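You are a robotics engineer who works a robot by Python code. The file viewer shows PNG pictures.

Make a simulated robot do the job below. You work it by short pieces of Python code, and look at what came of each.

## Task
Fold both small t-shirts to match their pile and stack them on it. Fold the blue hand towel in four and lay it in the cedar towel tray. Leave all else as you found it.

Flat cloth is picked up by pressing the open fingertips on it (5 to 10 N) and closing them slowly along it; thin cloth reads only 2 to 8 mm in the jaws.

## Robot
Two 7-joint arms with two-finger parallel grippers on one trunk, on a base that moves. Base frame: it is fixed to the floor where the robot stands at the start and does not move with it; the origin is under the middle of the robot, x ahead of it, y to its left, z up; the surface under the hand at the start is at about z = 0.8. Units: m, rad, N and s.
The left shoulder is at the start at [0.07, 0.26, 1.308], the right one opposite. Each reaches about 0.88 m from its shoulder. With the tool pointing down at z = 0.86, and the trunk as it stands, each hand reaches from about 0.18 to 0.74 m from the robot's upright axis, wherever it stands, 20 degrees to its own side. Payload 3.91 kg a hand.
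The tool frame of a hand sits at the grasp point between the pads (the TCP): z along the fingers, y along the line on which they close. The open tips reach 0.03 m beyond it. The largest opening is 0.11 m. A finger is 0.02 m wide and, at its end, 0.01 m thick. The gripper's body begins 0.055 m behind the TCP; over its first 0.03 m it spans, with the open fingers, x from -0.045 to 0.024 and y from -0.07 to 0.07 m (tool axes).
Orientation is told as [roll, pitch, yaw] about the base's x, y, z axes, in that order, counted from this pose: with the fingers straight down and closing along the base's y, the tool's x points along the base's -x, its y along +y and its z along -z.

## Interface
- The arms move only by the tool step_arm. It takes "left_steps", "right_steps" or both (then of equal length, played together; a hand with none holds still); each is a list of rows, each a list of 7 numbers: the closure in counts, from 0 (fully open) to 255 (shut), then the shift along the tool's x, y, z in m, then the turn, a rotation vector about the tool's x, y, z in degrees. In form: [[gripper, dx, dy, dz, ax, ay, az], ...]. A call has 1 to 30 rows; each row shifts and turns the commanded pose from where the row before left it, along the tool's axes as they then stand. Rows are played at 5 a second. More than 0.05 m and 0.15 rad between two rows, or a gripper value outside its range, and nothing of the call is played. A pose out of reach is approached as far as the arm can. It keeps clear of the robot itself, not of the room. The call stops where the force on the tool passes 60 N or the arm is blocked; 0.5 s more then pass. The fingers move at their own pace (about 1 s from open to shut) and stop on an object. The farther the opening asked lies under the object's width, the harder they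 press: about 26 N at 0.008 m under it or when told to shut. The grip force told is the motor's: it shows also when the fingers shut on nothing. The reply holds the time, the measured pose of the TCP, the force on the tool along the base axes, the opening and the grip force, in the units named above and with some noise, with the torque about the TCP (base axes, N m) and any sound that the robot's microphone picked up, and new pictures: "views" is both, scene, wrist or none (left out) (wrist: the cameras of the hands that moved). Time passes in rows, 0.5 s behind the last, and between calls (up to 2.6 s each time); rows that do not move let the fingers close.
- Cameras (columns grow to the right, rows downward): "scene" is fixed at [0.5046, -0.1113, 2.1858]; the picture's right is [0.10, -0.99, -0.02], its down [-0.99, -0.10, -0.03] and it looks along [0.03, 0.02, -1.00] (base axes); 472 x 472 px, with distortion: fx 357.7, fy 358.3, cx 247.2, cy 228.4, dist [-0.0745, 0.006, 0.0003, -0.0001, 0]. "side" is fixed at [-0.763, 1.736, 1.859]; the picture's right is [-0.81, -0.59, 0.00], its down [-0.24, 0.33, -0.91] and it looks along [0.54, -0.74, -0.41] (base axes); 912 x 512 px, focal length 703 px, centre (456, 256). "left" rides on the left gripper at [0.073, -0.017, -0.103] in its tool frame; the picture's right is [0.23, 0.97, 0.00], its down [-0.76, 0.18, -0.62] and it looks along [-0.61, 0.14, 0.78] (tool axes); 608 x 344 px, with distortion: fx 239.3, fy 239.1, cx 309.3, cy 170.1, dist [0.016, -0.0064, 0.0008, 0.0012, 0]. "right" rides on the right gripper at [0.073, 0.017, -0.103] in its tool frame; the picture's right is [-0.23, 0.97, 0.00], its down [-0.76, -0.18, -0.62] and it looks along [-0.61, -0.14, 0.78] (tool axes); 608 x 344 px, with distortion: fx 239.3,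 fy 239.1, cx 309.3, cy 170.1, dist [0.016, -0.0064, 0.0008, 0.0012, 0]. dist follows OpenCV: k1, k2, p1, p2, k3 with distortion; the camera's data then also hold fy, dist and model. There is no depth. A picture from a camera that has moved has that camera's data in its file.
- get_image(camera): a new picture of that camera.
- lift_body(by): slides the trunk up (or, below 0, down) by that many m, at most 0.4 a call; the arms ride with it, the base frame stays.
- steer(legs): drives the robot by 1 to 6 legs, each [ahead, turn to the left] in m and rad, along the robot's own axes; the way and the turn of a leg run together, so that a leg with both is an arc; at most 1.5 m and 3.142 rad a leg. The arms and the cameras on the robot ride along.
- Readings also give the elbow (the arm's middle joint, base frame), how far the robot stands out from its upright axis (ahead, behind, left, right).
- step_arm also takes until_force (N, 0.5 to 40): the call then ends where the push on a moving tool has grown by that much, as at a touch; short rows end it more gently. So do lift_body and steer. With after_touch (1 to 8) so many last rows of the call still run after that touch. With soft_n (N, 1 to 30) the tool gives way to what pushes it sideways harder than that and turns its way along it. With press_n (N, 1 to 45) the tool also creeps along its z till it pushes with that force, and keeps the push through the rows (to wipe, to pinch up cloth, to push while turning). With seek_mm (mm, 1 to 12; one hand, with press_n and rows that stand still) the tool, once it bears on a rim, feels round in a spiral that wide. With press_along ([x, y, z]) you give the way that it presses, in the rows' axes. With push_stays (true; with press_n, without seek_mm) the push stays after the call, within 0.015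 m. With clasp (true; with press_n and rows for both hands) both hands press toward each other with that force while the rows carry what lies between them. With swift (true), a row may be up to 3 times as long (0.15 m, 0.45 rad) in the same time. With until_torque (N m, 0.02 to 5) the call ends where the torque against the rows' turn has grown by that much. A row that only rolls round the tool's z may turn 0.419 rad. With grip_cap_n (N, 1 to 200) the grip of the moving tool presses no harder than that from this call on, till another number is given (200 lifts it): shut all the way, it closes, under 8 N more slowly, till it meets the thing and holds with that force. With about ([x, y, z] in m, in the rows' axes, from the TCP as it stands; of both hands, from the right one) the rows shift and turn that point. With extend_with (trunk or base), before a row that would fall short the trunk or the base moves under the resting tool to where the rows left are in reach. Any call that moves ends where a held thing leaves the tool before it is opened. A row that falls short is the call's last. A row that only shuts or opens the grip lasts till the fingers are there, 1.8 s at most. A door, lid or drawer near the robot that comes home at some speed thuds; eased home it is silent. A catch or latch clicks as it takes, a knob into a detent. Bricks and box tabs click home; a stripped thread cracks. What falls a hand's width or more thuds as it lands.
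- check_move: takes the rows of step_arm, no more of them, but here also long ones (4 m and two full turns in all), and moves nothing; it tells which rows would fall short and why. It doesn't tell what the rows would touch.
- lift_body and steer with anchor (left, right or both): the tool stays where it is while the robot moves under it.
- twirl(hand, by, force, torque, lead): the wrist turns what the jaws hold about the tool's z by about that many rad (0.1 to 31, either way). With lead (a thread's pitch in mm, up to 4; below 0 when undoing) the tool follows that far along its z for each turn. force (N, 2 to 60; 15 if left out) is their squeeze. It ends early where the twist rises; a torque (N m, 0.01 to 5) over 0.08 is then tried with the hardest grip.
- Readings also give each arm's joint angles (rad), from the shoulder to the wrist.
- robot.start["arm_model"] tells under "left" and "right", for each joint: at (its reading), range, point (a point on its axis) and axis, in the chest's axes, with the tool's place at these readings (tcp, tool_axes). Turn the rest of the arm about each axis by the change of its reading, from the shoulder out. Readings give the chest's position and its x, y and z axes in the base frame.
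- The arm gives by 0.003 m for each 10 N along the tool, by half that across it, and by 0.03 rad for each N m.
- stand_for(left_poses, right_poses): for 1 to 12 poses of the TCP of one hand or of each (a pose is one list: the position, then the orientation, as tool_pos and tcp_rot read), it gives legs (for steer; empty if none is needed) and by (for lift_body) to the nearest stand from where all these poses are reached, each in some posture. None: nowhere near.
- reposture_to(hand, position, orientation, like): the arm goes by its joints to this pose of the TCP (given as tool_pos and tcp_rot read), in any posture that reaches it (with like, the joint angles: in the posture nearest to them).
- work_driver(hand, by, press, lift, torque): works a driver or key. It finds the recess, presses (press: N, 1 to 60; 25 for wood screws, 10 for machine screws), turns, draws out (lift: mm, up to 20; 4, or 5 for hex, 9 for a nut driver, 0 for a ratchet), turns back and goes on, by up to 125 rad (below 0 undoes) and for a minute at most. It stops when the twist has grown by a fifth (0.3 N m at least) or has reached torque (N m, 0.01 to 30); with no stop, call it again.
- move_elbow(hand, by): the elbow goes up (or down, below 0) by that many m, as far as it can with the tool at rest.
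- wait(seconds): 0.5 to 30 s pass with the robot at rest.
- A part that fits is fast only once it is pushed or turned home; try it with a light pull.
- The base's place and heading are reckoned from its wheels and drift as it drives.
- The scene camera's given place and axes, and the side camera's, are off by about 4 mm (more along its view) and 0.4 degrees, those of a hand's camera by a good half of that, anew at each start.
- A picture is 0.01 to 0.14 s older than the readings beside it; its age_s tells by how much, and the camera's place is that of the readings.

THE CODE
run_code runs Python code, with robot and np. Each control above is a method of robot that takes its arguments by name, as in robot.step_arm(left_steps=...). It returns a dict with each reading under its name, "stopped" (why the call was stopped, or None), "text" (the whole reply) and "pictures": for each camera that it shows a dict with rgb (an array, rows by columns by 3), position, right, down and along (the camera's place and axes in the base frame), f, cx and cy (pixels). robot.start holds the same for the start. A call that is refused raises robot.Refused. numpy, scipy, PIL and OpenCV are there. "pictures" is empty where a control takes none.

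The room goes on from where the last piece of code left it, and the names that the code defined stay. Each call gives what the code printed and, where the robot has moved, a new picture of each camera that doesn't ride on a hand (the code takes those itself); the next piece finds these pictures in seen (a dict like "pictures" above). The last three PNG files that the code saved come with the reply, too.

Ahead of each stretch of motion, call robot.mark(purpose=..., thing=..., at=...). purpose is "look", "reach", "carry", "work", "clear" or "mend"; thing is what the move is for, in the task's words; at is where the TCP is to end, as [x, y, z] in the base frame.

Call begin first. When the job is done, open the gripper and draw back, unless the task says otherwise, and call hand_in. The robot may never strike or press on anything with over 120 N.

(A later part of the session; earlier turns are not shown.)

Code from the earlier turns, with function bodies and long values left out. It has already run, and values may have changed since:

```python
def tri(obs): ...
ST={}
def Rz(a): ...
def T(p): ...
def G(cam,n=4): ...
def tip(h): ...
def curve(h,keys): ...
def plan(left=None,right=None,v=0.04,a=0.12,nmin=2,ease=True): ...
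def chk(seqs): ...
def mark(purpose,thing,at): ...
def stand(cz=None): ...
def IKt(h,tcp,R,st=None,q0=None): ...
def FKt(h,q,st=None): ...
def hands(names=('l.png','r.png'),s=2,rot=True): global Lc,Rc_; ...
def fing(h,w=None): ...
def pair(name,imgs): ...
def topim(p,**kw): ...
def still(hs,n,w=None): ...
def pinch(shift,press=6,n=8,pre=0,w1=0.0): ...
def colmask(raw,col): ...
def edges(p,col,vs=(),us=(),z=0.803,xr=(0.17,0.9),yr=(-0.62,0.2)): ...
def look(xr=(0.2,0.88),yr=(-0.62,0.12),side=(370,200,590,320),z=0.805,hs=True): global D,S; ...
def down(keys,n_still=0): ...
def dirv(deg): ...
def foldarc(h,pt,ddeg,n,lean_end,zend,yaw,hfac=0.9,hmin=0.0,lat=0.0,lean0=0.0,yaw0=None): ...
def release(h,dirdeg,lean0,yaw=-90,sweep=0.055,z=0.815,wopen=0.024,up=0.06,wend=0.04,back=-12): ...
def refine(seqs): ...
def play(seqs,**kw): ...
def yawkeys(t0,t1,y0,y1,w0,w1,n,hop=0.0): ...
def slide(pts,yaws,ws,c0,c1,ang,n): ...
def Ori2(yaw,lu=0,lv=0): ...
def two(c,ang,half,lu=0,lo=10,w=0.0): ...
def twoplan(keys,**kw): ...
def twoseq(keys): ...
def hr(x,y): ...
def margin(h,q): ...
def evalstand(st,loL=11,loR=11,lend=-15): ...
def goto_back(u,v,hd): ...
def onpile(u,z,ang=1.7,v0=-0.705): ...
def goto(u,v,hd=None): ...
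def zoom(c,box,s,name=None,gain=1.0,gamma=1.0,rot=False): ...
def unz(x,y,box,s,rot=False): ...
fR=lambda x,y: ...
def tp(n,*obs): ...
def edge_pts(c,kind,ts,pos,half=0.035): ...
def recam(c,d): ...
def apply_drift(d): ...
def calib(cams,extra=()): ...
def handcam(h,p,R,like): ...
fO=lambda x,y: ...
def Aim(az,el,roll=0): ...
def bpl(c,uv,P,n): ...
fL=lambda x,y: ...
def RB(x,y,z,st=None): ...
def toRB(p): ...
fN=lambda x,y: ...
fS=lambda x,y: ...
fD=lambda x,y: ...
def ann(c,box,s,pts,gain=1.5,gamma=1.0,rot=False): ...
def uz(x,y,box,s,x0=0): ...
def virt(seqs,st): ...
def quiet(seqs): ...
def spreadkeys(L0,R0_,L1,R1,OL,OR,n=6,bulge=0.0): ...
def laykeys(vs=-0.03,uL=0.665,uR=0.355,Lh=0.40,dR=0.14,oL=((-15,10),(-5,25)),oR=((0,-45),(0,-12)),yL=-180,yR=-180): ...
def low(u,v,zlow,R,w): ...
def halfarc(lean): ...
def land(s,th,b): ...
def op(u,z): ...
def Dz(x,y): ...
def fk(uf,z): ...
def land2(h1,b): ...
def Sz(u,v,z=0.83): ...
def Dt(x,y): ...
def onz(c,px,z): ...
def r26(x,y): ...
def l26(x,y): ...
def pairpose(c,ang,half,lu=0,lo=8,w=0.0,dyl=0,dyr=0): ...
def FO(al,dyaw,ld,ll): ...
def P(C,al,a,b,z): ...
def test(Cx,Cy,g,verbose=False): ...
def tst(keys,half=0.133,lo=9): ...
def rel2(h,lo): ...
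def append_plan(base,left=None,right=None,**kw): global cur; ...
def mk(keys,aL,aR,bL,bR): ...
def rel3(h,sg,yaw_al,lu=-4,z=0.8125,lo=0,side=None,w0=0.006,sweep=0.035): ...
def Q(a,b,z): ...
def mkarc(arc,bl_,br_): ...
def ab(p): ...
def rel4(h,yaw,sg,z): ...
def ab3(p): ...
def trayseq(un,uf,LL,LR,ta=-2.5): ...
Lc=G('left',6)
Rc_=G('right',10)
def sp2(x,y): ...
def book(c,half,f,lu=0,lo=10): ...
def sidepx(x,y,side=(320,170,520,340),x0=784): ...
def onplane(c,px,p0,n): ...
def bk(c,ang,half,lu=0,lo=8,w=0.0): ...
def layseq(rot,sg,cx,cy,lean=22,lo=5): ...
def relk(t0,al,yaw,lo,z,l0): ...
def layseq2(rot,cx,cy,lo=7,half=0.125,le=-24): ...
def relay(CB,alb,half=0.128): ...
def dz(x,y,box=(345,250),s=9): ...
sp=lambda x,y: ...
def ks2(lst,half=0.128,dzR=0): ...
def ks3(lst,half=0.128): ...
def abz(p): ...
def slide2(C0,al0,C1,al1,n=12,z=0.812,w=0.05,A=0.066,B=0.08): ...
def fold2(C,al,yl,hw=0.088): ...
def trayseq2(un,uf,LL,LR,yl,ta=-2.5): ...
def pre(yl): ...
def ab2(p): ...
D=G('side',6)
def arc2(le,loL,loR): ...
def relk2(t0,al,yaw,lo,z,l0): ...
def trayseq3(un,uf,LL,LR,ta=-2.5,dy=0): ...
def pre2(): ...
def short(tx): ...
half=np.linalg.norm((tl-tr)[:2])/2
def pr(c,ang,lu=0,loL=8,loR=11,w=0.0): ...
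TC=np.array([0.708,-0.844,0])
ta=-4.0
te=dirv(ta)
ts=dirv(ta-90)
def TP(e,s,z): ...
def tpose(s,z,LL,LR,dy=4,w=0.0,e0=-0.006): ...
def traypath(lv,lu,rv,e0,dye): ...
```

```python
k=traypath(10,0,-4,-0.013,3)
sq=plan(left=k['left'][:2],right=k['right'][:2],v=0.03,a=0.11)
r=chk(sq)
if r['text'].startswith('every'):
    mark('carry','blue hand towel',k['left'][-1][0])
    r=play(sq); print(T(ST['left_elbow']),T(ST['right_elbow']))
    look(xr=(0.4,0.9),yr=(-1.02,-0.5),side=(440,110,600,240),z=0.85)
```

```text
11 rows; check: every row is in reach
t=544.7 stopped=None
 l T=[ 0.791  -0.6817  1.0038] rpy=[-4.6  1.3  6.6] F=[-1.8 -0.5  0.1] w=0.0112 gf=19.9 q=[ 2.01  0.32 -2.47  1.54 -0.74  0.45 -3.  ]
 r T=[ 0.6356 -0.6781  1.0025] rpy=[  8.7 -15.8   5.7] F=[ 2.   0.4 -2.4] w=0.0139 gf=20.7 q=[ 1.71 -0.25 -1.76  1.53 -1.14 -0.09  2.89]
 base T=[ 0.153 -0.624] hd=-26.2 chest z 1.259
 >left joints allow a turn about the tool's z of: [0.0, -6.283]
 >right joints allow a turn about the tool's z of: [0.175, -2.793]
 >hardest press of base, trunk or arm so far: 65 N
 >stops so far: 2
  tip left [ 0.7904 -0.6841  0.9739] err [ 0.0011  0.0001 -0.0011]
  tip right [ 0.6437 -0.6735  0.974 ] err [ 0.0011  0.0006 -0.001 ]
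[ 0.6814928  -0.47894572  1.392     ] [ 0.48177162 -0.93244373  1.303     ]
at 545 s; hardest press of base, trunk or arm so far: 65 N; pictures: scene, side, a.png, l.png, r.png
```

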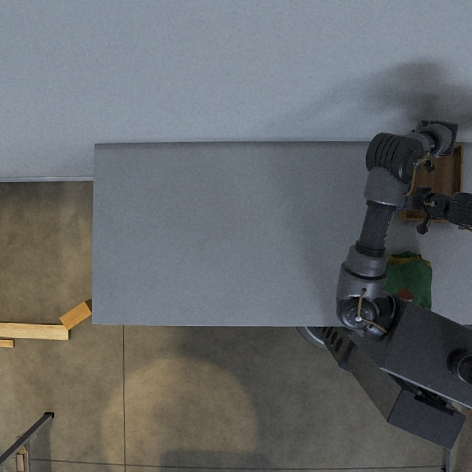

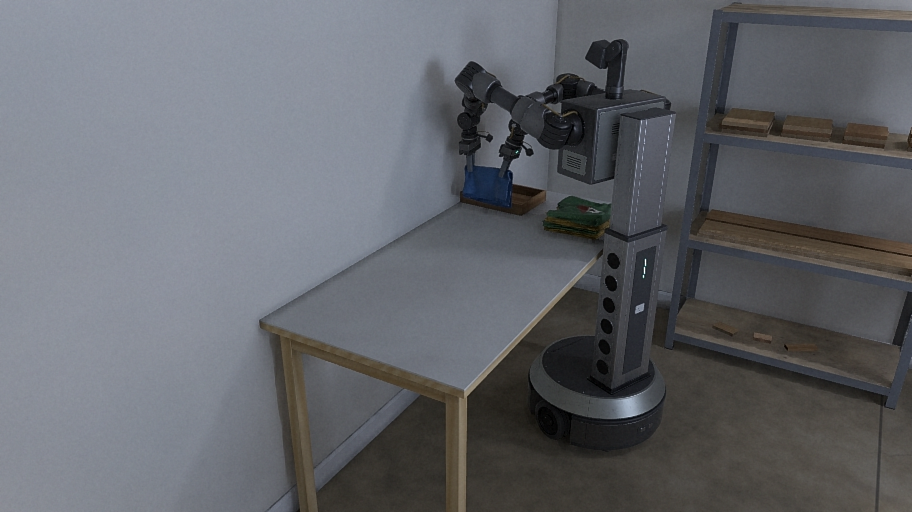

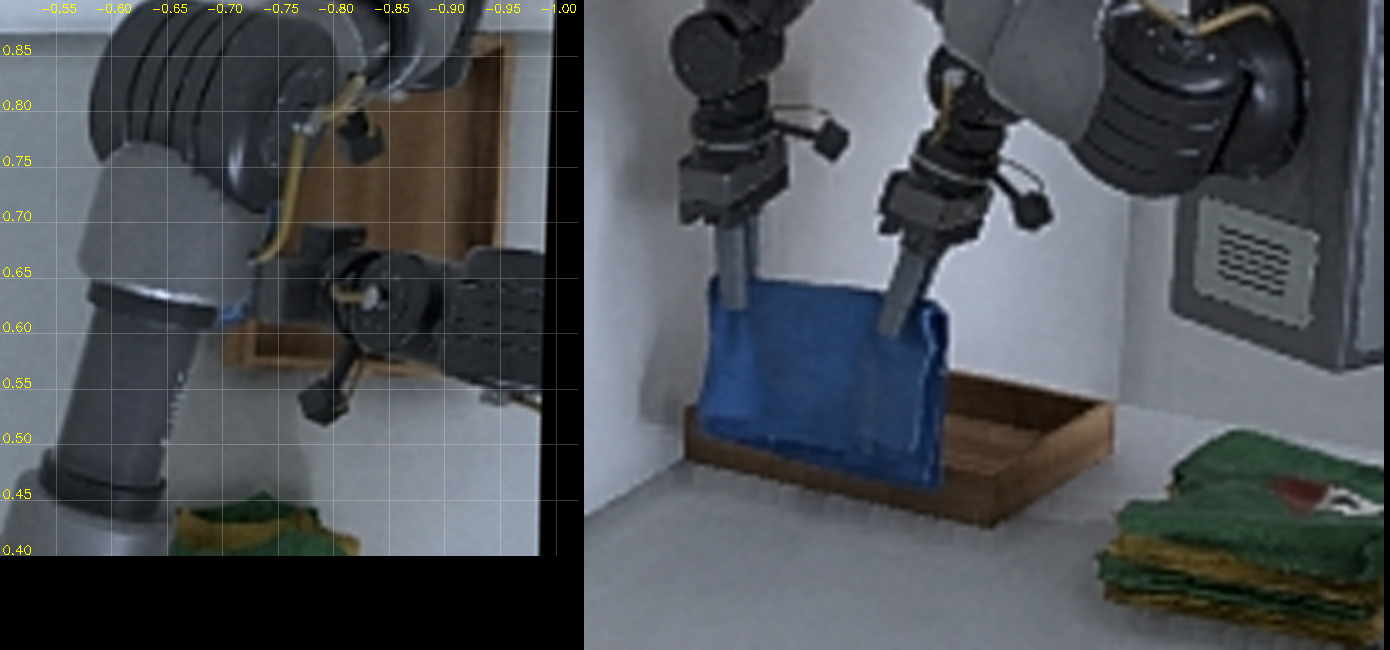

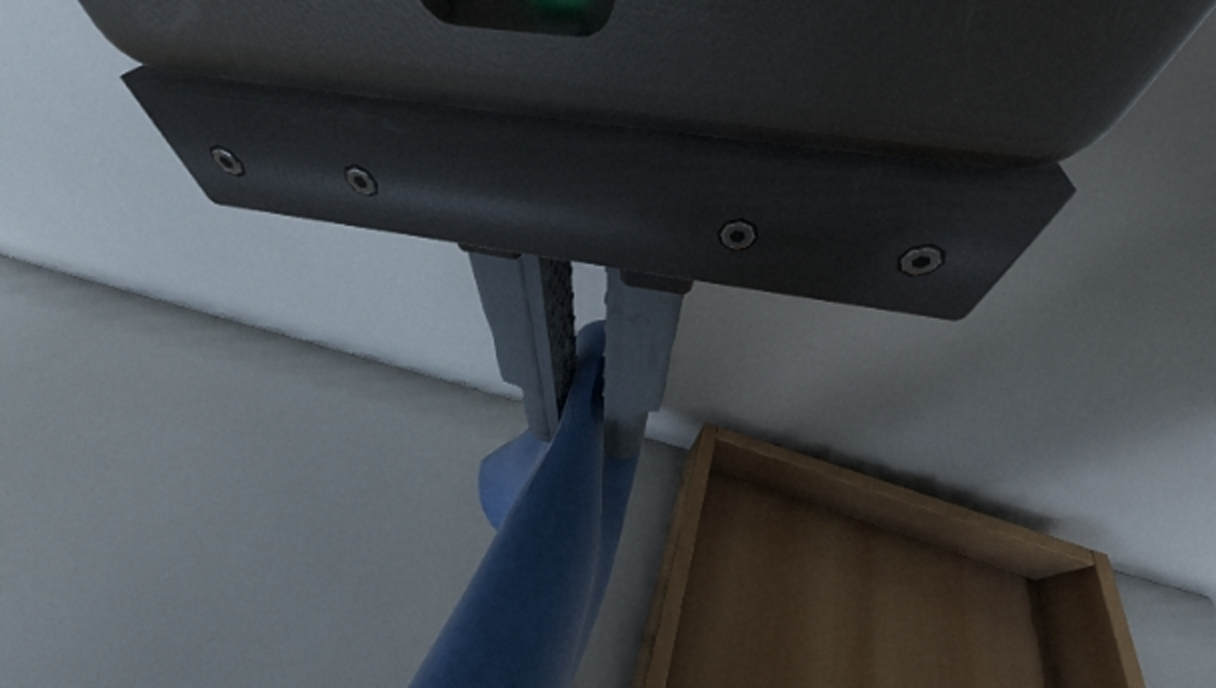

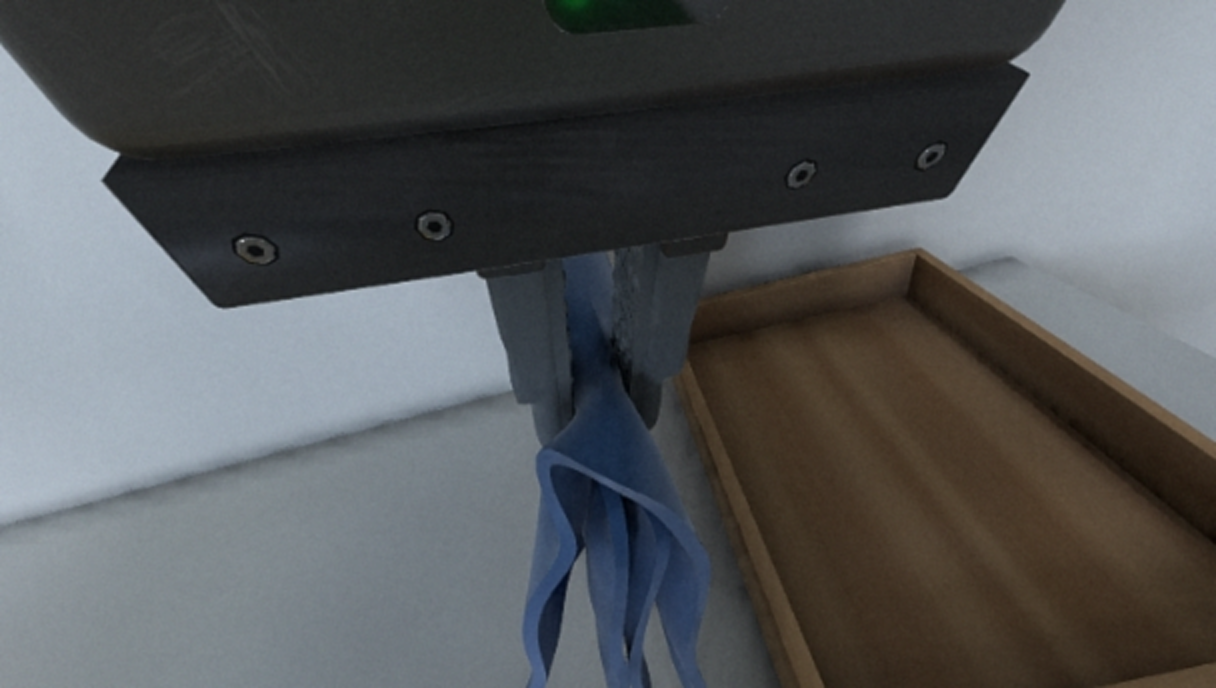

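```python
def tq(p): return np.round([(p-TC)@te,(p-TC)@ts,p[2]],4)
for nm,c,q,z in (('FL rim',Lc,(705,424),0.851),('FR rim',Lc,(1108,554),0.851),('FR rim',Rc_,(921,249),0.851),('left in',Lc,(668,680),0.851),('left in',Rc_,(820,680),0.851),('right in',Rc_,(1210,470),0.851),('near in',Rc_,(1200,666),0.851),('floorFR',Lc,(1030,579),0.81),('floorFR',Rc_,(908,297),0.81)):
    print(nm,tq(onz(c,hr(*q),z)))
print(tq(tri([(Lc,hr(1030,579)),(Rc_,hr(908,297))])[0]))
sp=lambda x,y: sidepx(x,y,(440,110,600,240),584)
p0=tip('left')
for nm,q in (('Ltip',(735,310)),('Rtip',(890,336)),('bot far',(702,438)),('bot near',(938,490)),('top far',(712,279)),('top near',(944,306))):
    print(nm,tq(onplane(D,sp(*q),p0,ts)))
print(tq(tip('left')),tq(tip('right')))
```

```text
FL rim [ 0.1558 -0.1151  0.851 ]
FR rim [0.1571 0.1105 0.851 ]
FR rim [0.157  0.1113 0.851 ]
left in [ 0.0234 -0.1068  0.851 ]
left in [-0.1185 -0.1059  0.851 ]
right in [-0.0702  0.0967  0.851 ]
near in [-0.1367  0.021   0.851 ]
floorFR [0.1479 0.0994 0.81  ]
floorFR [0.1494 0.1035 0.81  ]
[0.1481 0.1011 0.8103]
Ltip [ 0.0785 -0.1652  0.9679]
Rtip [-0.0733 -0.1652  0.9725]
bot far [ 0.1113 -0.1652  0.8474]
bot near [-0.1233 -0.1652  0.8486]
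top far [ 0.1019 -0.1652  0.9909]
top near [-0.1231 -0.1652  1.0067]
[ 0.0711 -0.1652  0.9739] [-0.0761 -0.1656  0.974 ]
at 545 s; hardest press of base, trunk or arm so far: 65 N; pictures: none, as the robot has not moved
```

```python
def traypath2(lv,lu,rv,e0,dye):
    ks=[]
    for s,z,f in((-0.14,0.95,0.1),(-0.09,0.934,0.3),(-0.04,0.91,0.55),(0.008,0.882,0.8),(0.028,0.856,0.95),(0.033,0.834,1)):
        ks.append(tpose(s,z,(1+(lu-1)*f,5+(lv-5)*f),(-15,-10+(rv+10)*f),5+(dye-5)*f,e0=e0))
    return {'left':[k_[0] for k_ in ks],'right':[k_[1] for k_ in ks]}
k=traypath2(11,0,-3,-0.010,3)
sq=plan(left=k['left'],right=k['right'],v=0.018,a=0.1)
rel={h:[(k[h][-1][0]+ts*0.02,k[h][-1][1],0.046)] for h in k}
tx=quiet({h:sq[h]+rel[h] for h in sq}); print(len(sq['left']),tx)
if tx.startswith('every'):
    mark('carry','blue hand towel',k['left'][-1][0])
    r=play(sq); print(T(ST['left_elbow']),T(ST['right_elbow']))
    look(xr=(0.4,0.9),yr=(-1.02,-0.5),side=(440,130,580,240),z=0.83)
```

```text
16 every row is in reach
t=549.1 stopped=None
 l T=[ 0.7766 -0.8768  0.8657] rpy=[-11.6   0.6   3.9] F=[-2.2 -0.5  2.4] w=0.0112 gf=20.3 q=[ 1.57 -0.13 -2.47  0.81 -0.59  0.56 -3.  ]
 r T=[ 0.6213 -0.8729  0.8637] rpy=[  2.7 -15.2   3.6] F=[ 2.5  0.4 -0.9] w=0.0139 gf=20.7 q=[ 1.5   0.11 -1.98  1.6  -0.98 -0.29  2.6 ]
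 base T=[ 0.153 -0.624] hd=-26.2 chest z 1.258
 >left joints allow a turn about the tool's z of: [0.0, -6.283]
 >right joints allow a turn about the tool's z of: [0.524, -5.934]
 >hardest press of base, trunk or arm so far: 65 N
 >stops so far: 2
  tip left [ 0.7761 -0.8828  0.8363] err [-0.0024 -0.0008  0.0023]
  tip right [ 0.6292 -0.8717  0.8348] err [-0.0026  0.0001  0.0008]
[ 0.63819448 -0.64264744  1.232     ] [ 0.44133531 -1.06527786  1.219     ]
at 549 s; hardest press of base, trunk or arm so far: 65 N; pictures: scene, side, a.png, l.png, r.png
```

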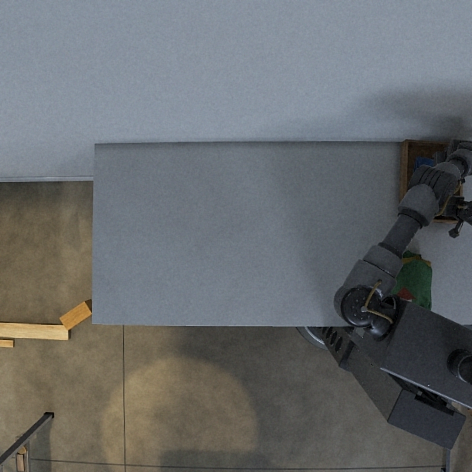

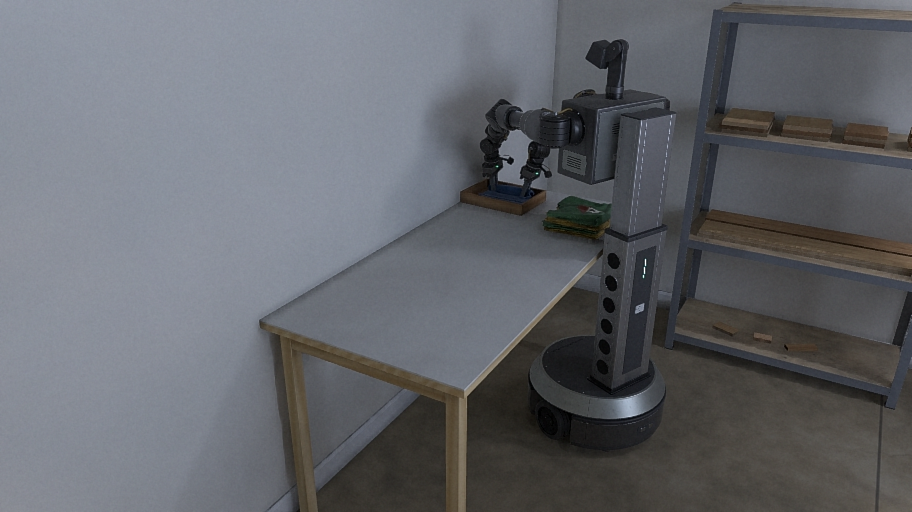

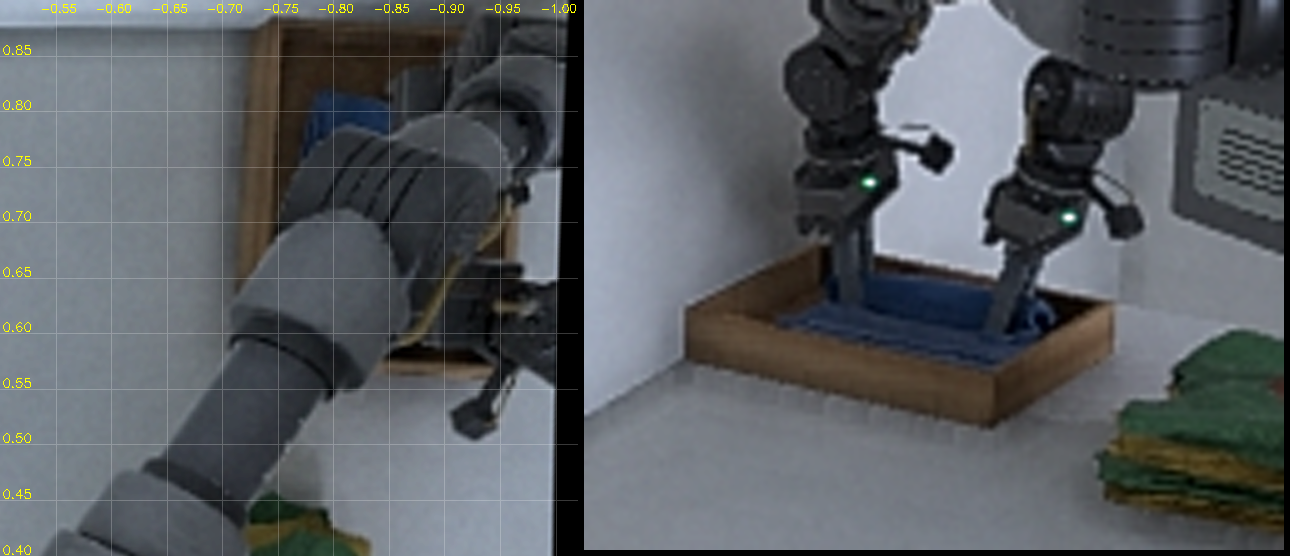

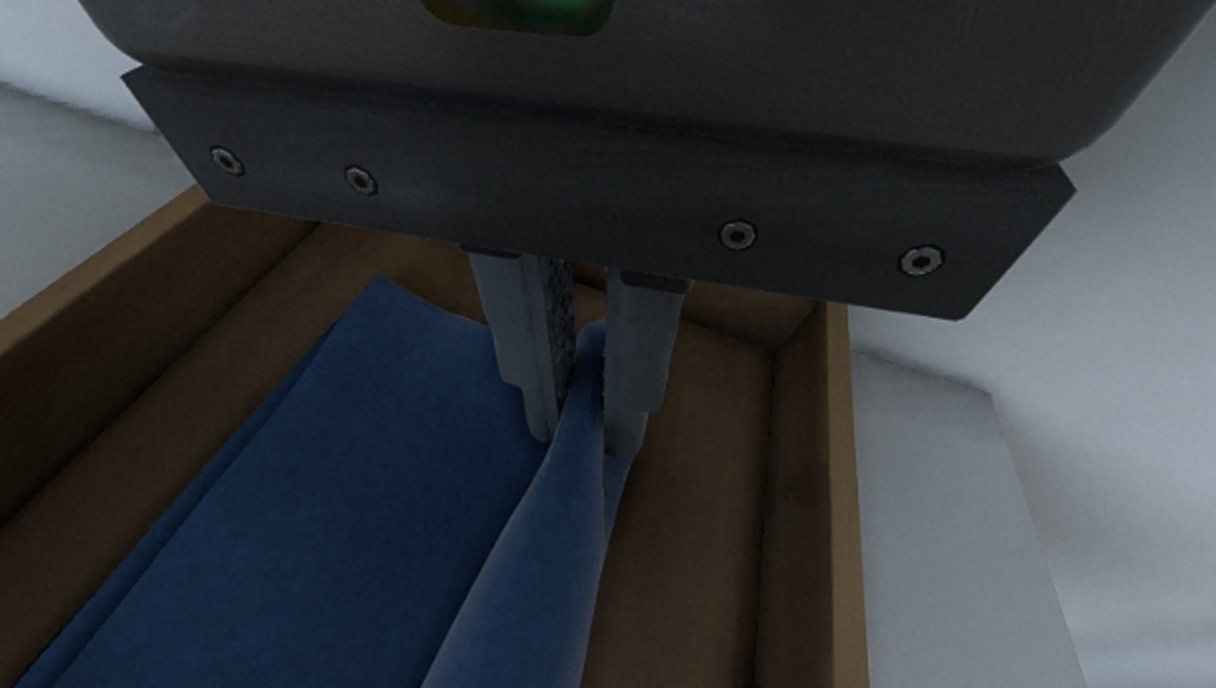

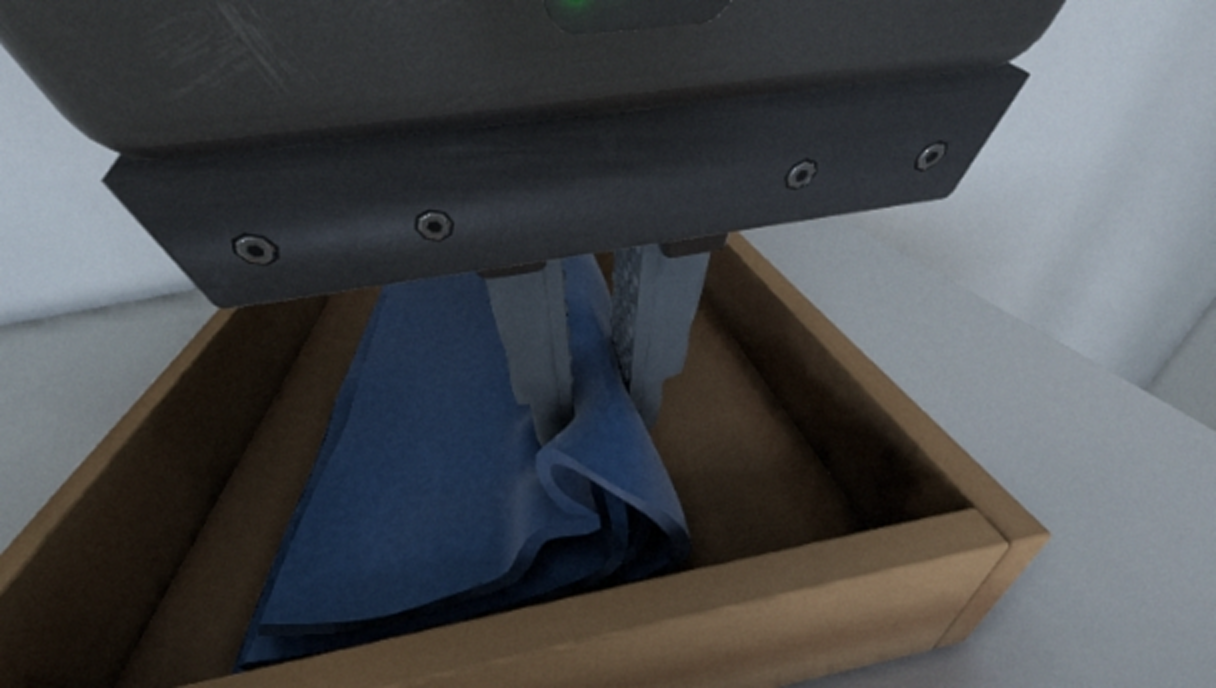

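```python
rel={}
for h,w0 in (('left',0.011),('right',0.014)):
    t0,R_=k[h][-1][0].copy(),k[h][-1][1]
    rel[h]=[(t0+ts*((w-w0)/2+sx)+[0,0,dz_],R_,w) for w,sx,dz_ in ((0.018,0,0),(0.027,0.001,0.001),(0.036,0.002,0.001),(0.043,0.003,0.001))]
r=chk(rel)
if r['text'].startswith('every'):
    mark('clear','blue hand towel',rel['left'][-1][0])
    r=play(rel)
    look(xr=(0.4,0.9),yr=(-1.02,-0.5),side=(440,130,580,240),z=0.83)
```

```text
4 rows; check: every row is in reach
t=550.3 stopped=None
 l T=[ 0.7785 -0.8952  0.8638] rpy=[-10.6   0.8   4.4] F=[-0.2  0.6  0.2] w=0.0428 gf=0.0 q=[ 1.52 -0.22 -2.53  0.63 -0.6   0.67 -2.99]
 r T=[ 0.6231 -0.8893  0.8628] rpy=[  2.2 -14.8   3.9] F=[ 0.2  0.9 -1.4] w=0.0428 gf=0.5 q=[ 1.5   0.14 -1.99  1.58 -0.98 -0.27  2.56]
 base T=[ 0.153 -0.624] hd=-26.2 chest z 1.258
 >left joints allow a turn about the tool's z of: [0.0, -6.283]
 >right joints allow a turn about the tool's z of: [0.524, -5.76]
 >hardest press of base, trunk or arm so far: 65 N
 >stops so far: 2
  tip left [ 0.778  -0.9007  0.8343] err [ 0.0008  0.0003 -0.0007]
  tip right [ 0.6307 -0.8883  0.8338] err [ 0.0002  0.0009 -0.0012]
at 550 s; hardest press of base, trunk or arm so far: 65 N; pictures: scene, side, a.png, l.png, r.png
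```

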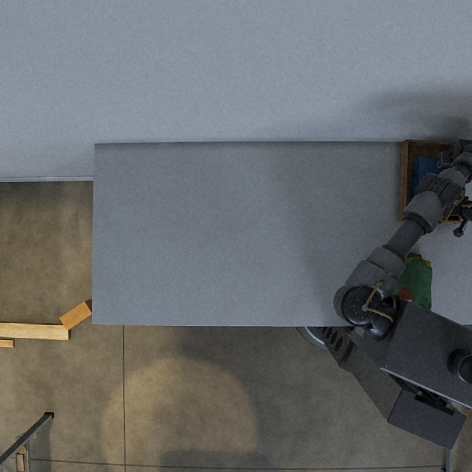

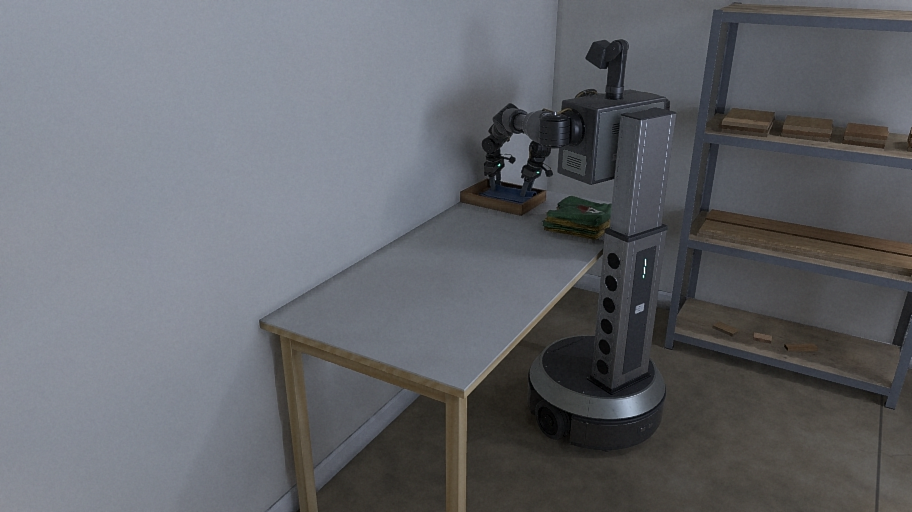

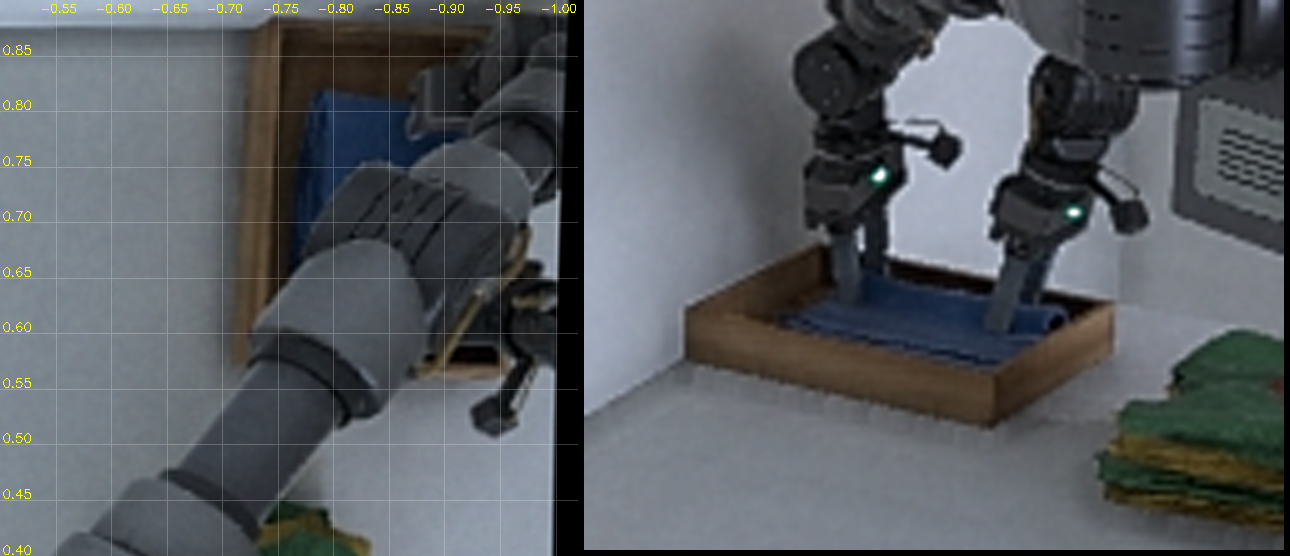

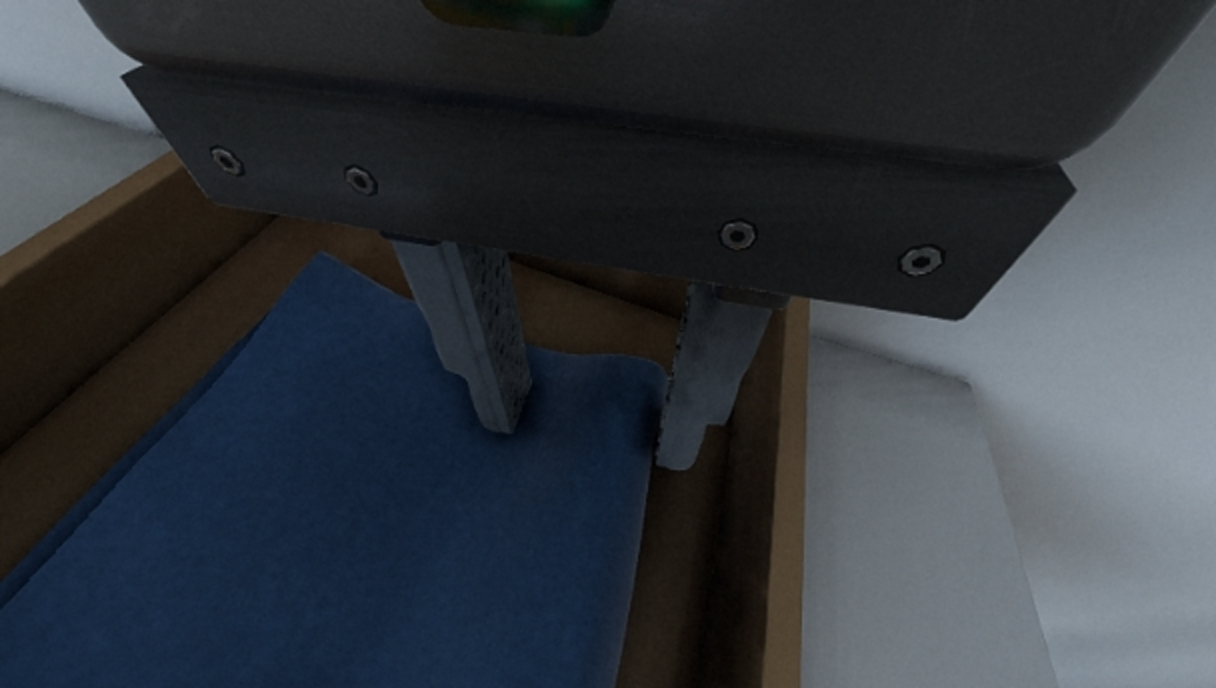

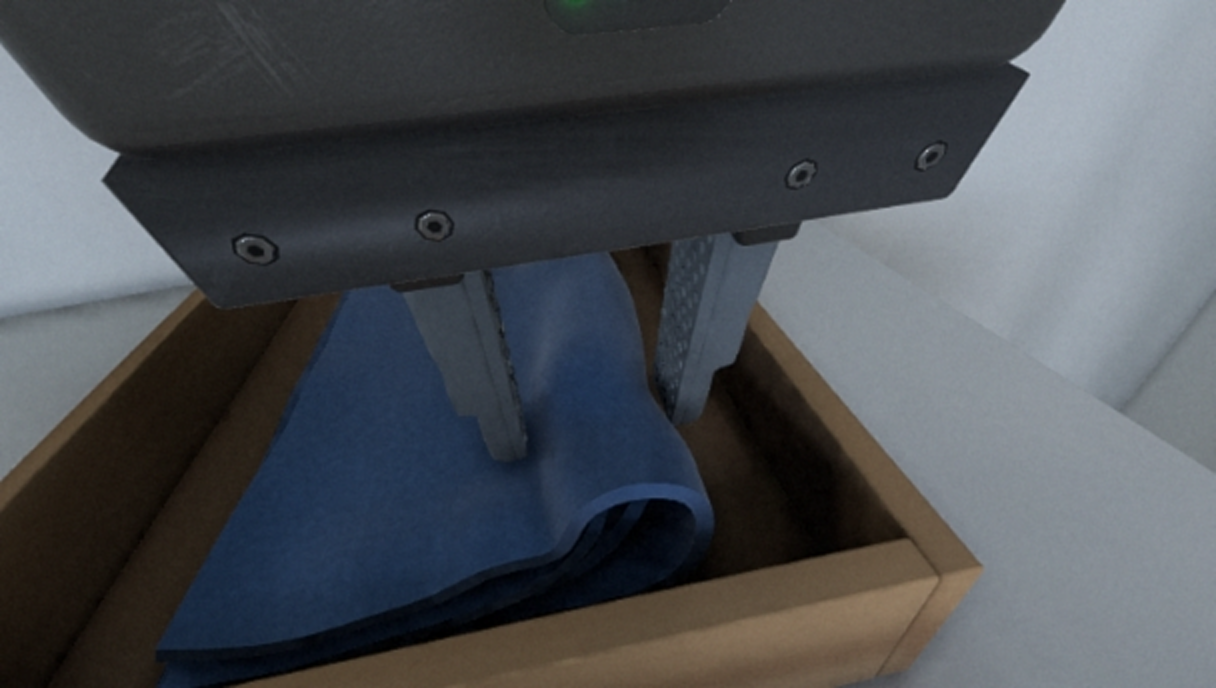

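```python
up={}
for h in ('left','right'):
    t0,R_,w=rel[h][-1]; zt=-R_[:,2]
    up[h]=[(t0+ts*0.003+[0,0,0.003],R_,0.048),(t0+ts*0.004+[0,0,0.014],R_,0.049),(t0+ts*0.003+[0,0,0.035],R_,0.052),(t0+ts*-0.008-te*0.006+[0,0,0.07],R_,0.06),(t0+ts*-0.025-te*0.018+[0,0,0.105],R_,0.07),(t0+ts*-0.035-te*0.026+[0,0,0.125],R_,0.08)]
r=chk(up)
if r['text'].startswith('every'):
    mark('clear','blue hand towel',up['left'][-1][0])
    r=play(up)
    look(xr=(0.4,0.9),yr=(-1.02,-0.5),side=(440,130,580,240),z=0.83)
```

```text
6 rows; check: every row is in reach
t=551.9 stopped=None
 l T=[ 0.7532 -0.8581  0.9894] rpy=[-11.3   0.4   4.1] F=[-0.2 -0.1  0. ] w=0.0799 gf=0.0 q=[ 1.87 -0.   -2.34  1.22 -0.7   0.49 -2.9 ]
 r T=[ 0.5977 -0.8532  0.9891] rpy=[  1.8 -15.4   3.9] F=[ 0.6  1.  -1.5] w=0.0797 gf=0.1 q=[ 1.74  0.12 -1.86  1.85 -1.17 -0.16  2.87]
 base T=[ 0.153 -0.624] hd=-26.2 chest z 1.258
 >left joints allow a turn about the tool's z of: [0.175, -6.283]
 >right joints allow a turn about the tool's z of: [0.175, -6.109]
 >hardest press of base, trunk or arm so far: 65 N
 >stops so far: 2
  tip left [ 0.7529 -0.864   0.96  ] err [-0.0008  0.0003 -0.    ]
  tip right [ 0.6057 -0.8525  0.9602] err [-0.0014  0.      0.0002]
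at 552 s; hardest press of base, trunk or arm so far: 65 N; pictures: scene, side, a.png, l.png, r.png
```

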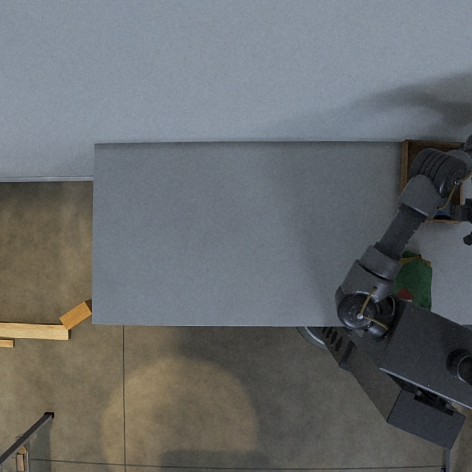

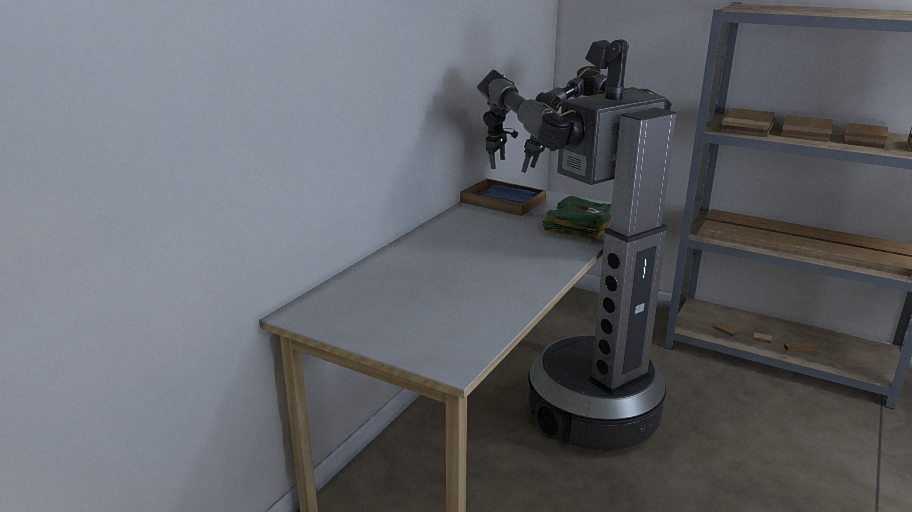

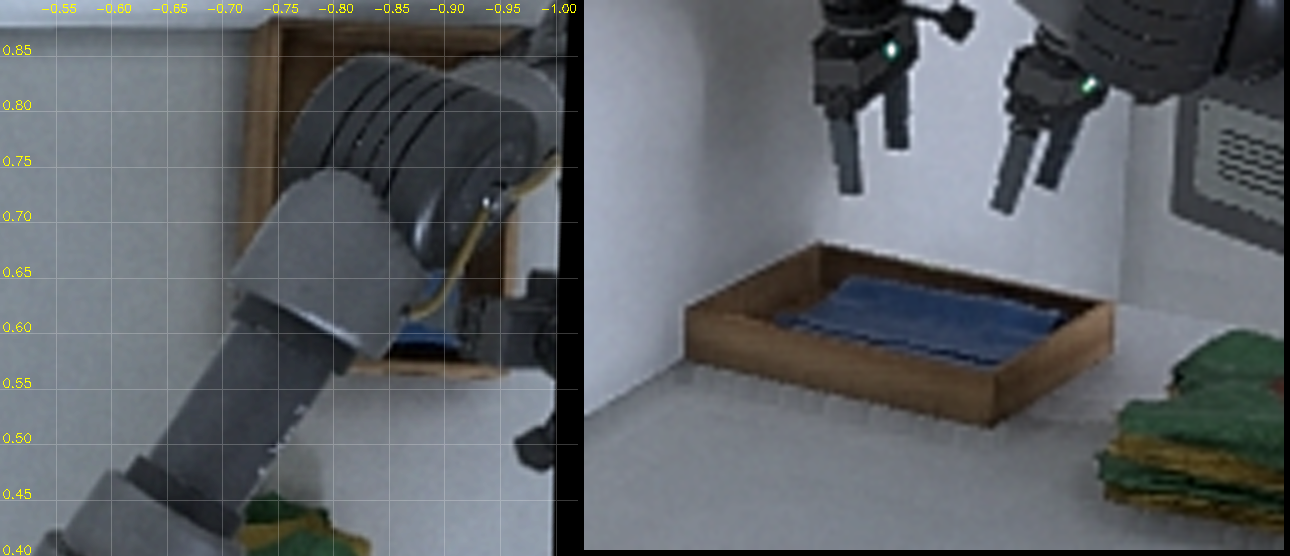

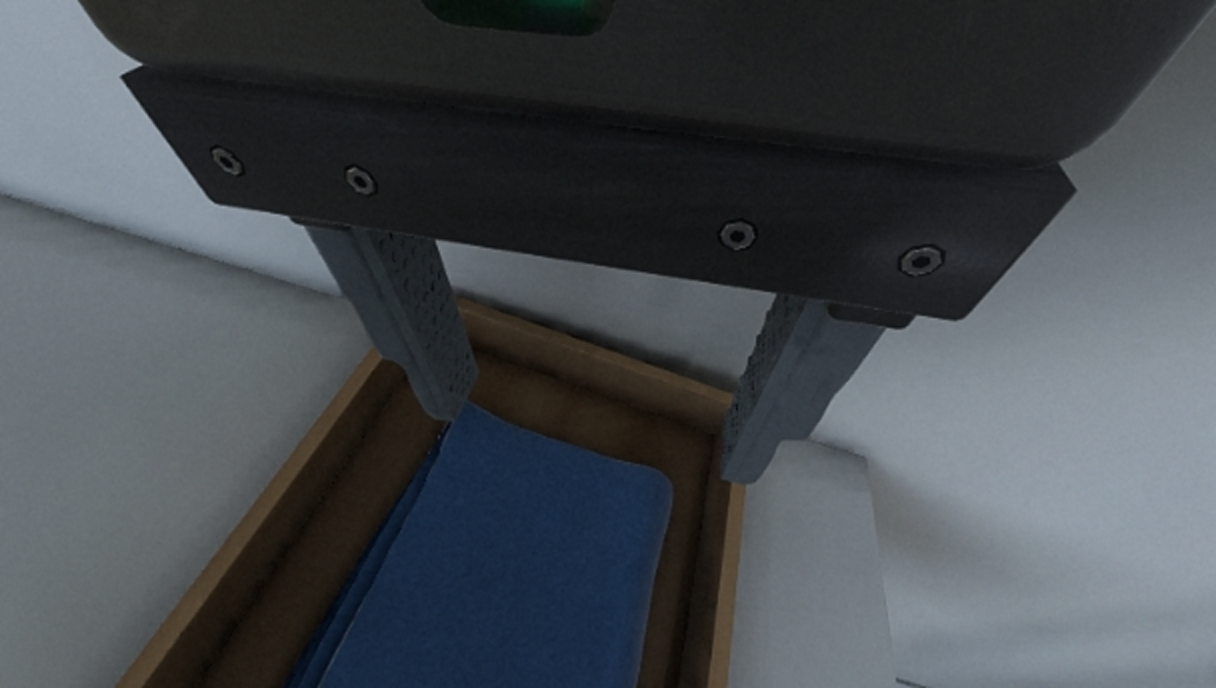

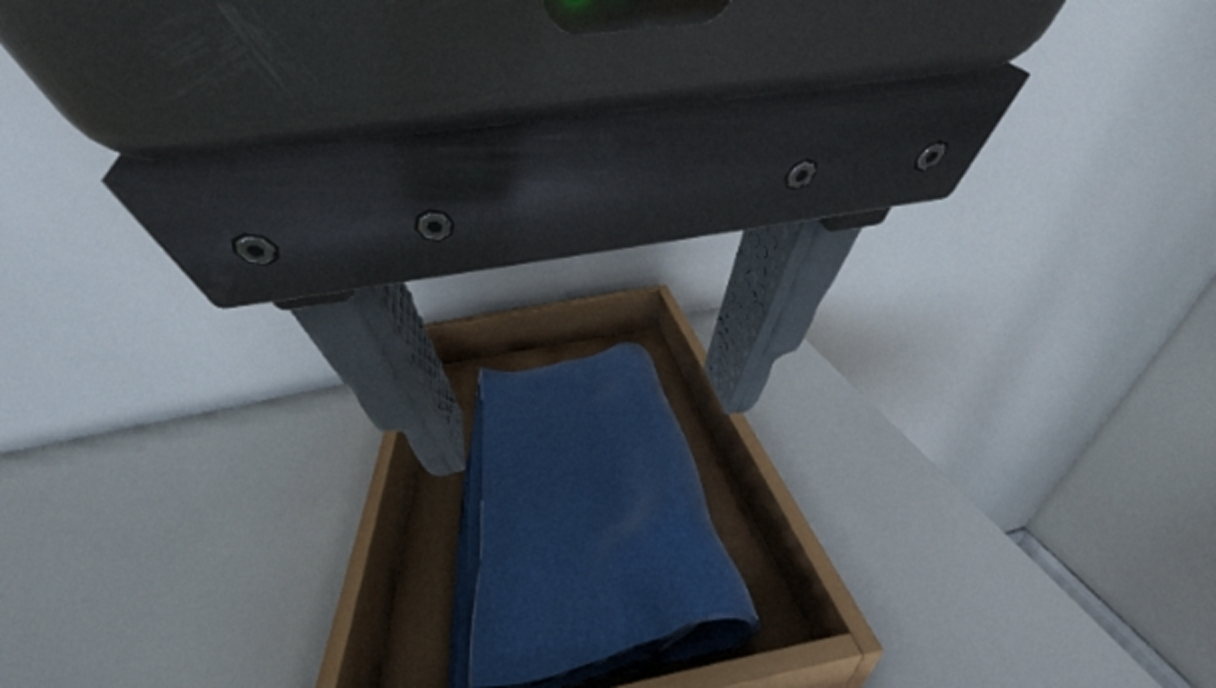

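```python
Lc=G('left',6); Rc_=G('right',6); D=G('side',8); S=G('scene',8)
a=topim(Rc_,xr=(0.54,0.9),yr=(-0.99,-0.70),res=0.0005,z=0.83,gain=1.9); b_=topim(Lc,xr=(0.54,0.9),yr=(-0.99,-0.70),res=0.0005,z=0.83,gain=1.9)
pair('a.png',[a,b_])
D0=robot.start['pictures']['side']
pair('d.png',[zoom(D0,(440,160,650,260),4,gain=1.6),zoom(D,(440,160,650,260),4,gain=1.6)])
S0=robot.start['pictures']['scene']
pair('s.png',[zoom(S0,(0,0,472,472),1.6,gain=1.3),zoom(S,(0,0,472,472),1.6,gain=1.3)])
```

```text
at 552 s; hardest press of base, trunk or arm so far: 65 N; pictures: a.png, d.png, s.png
```

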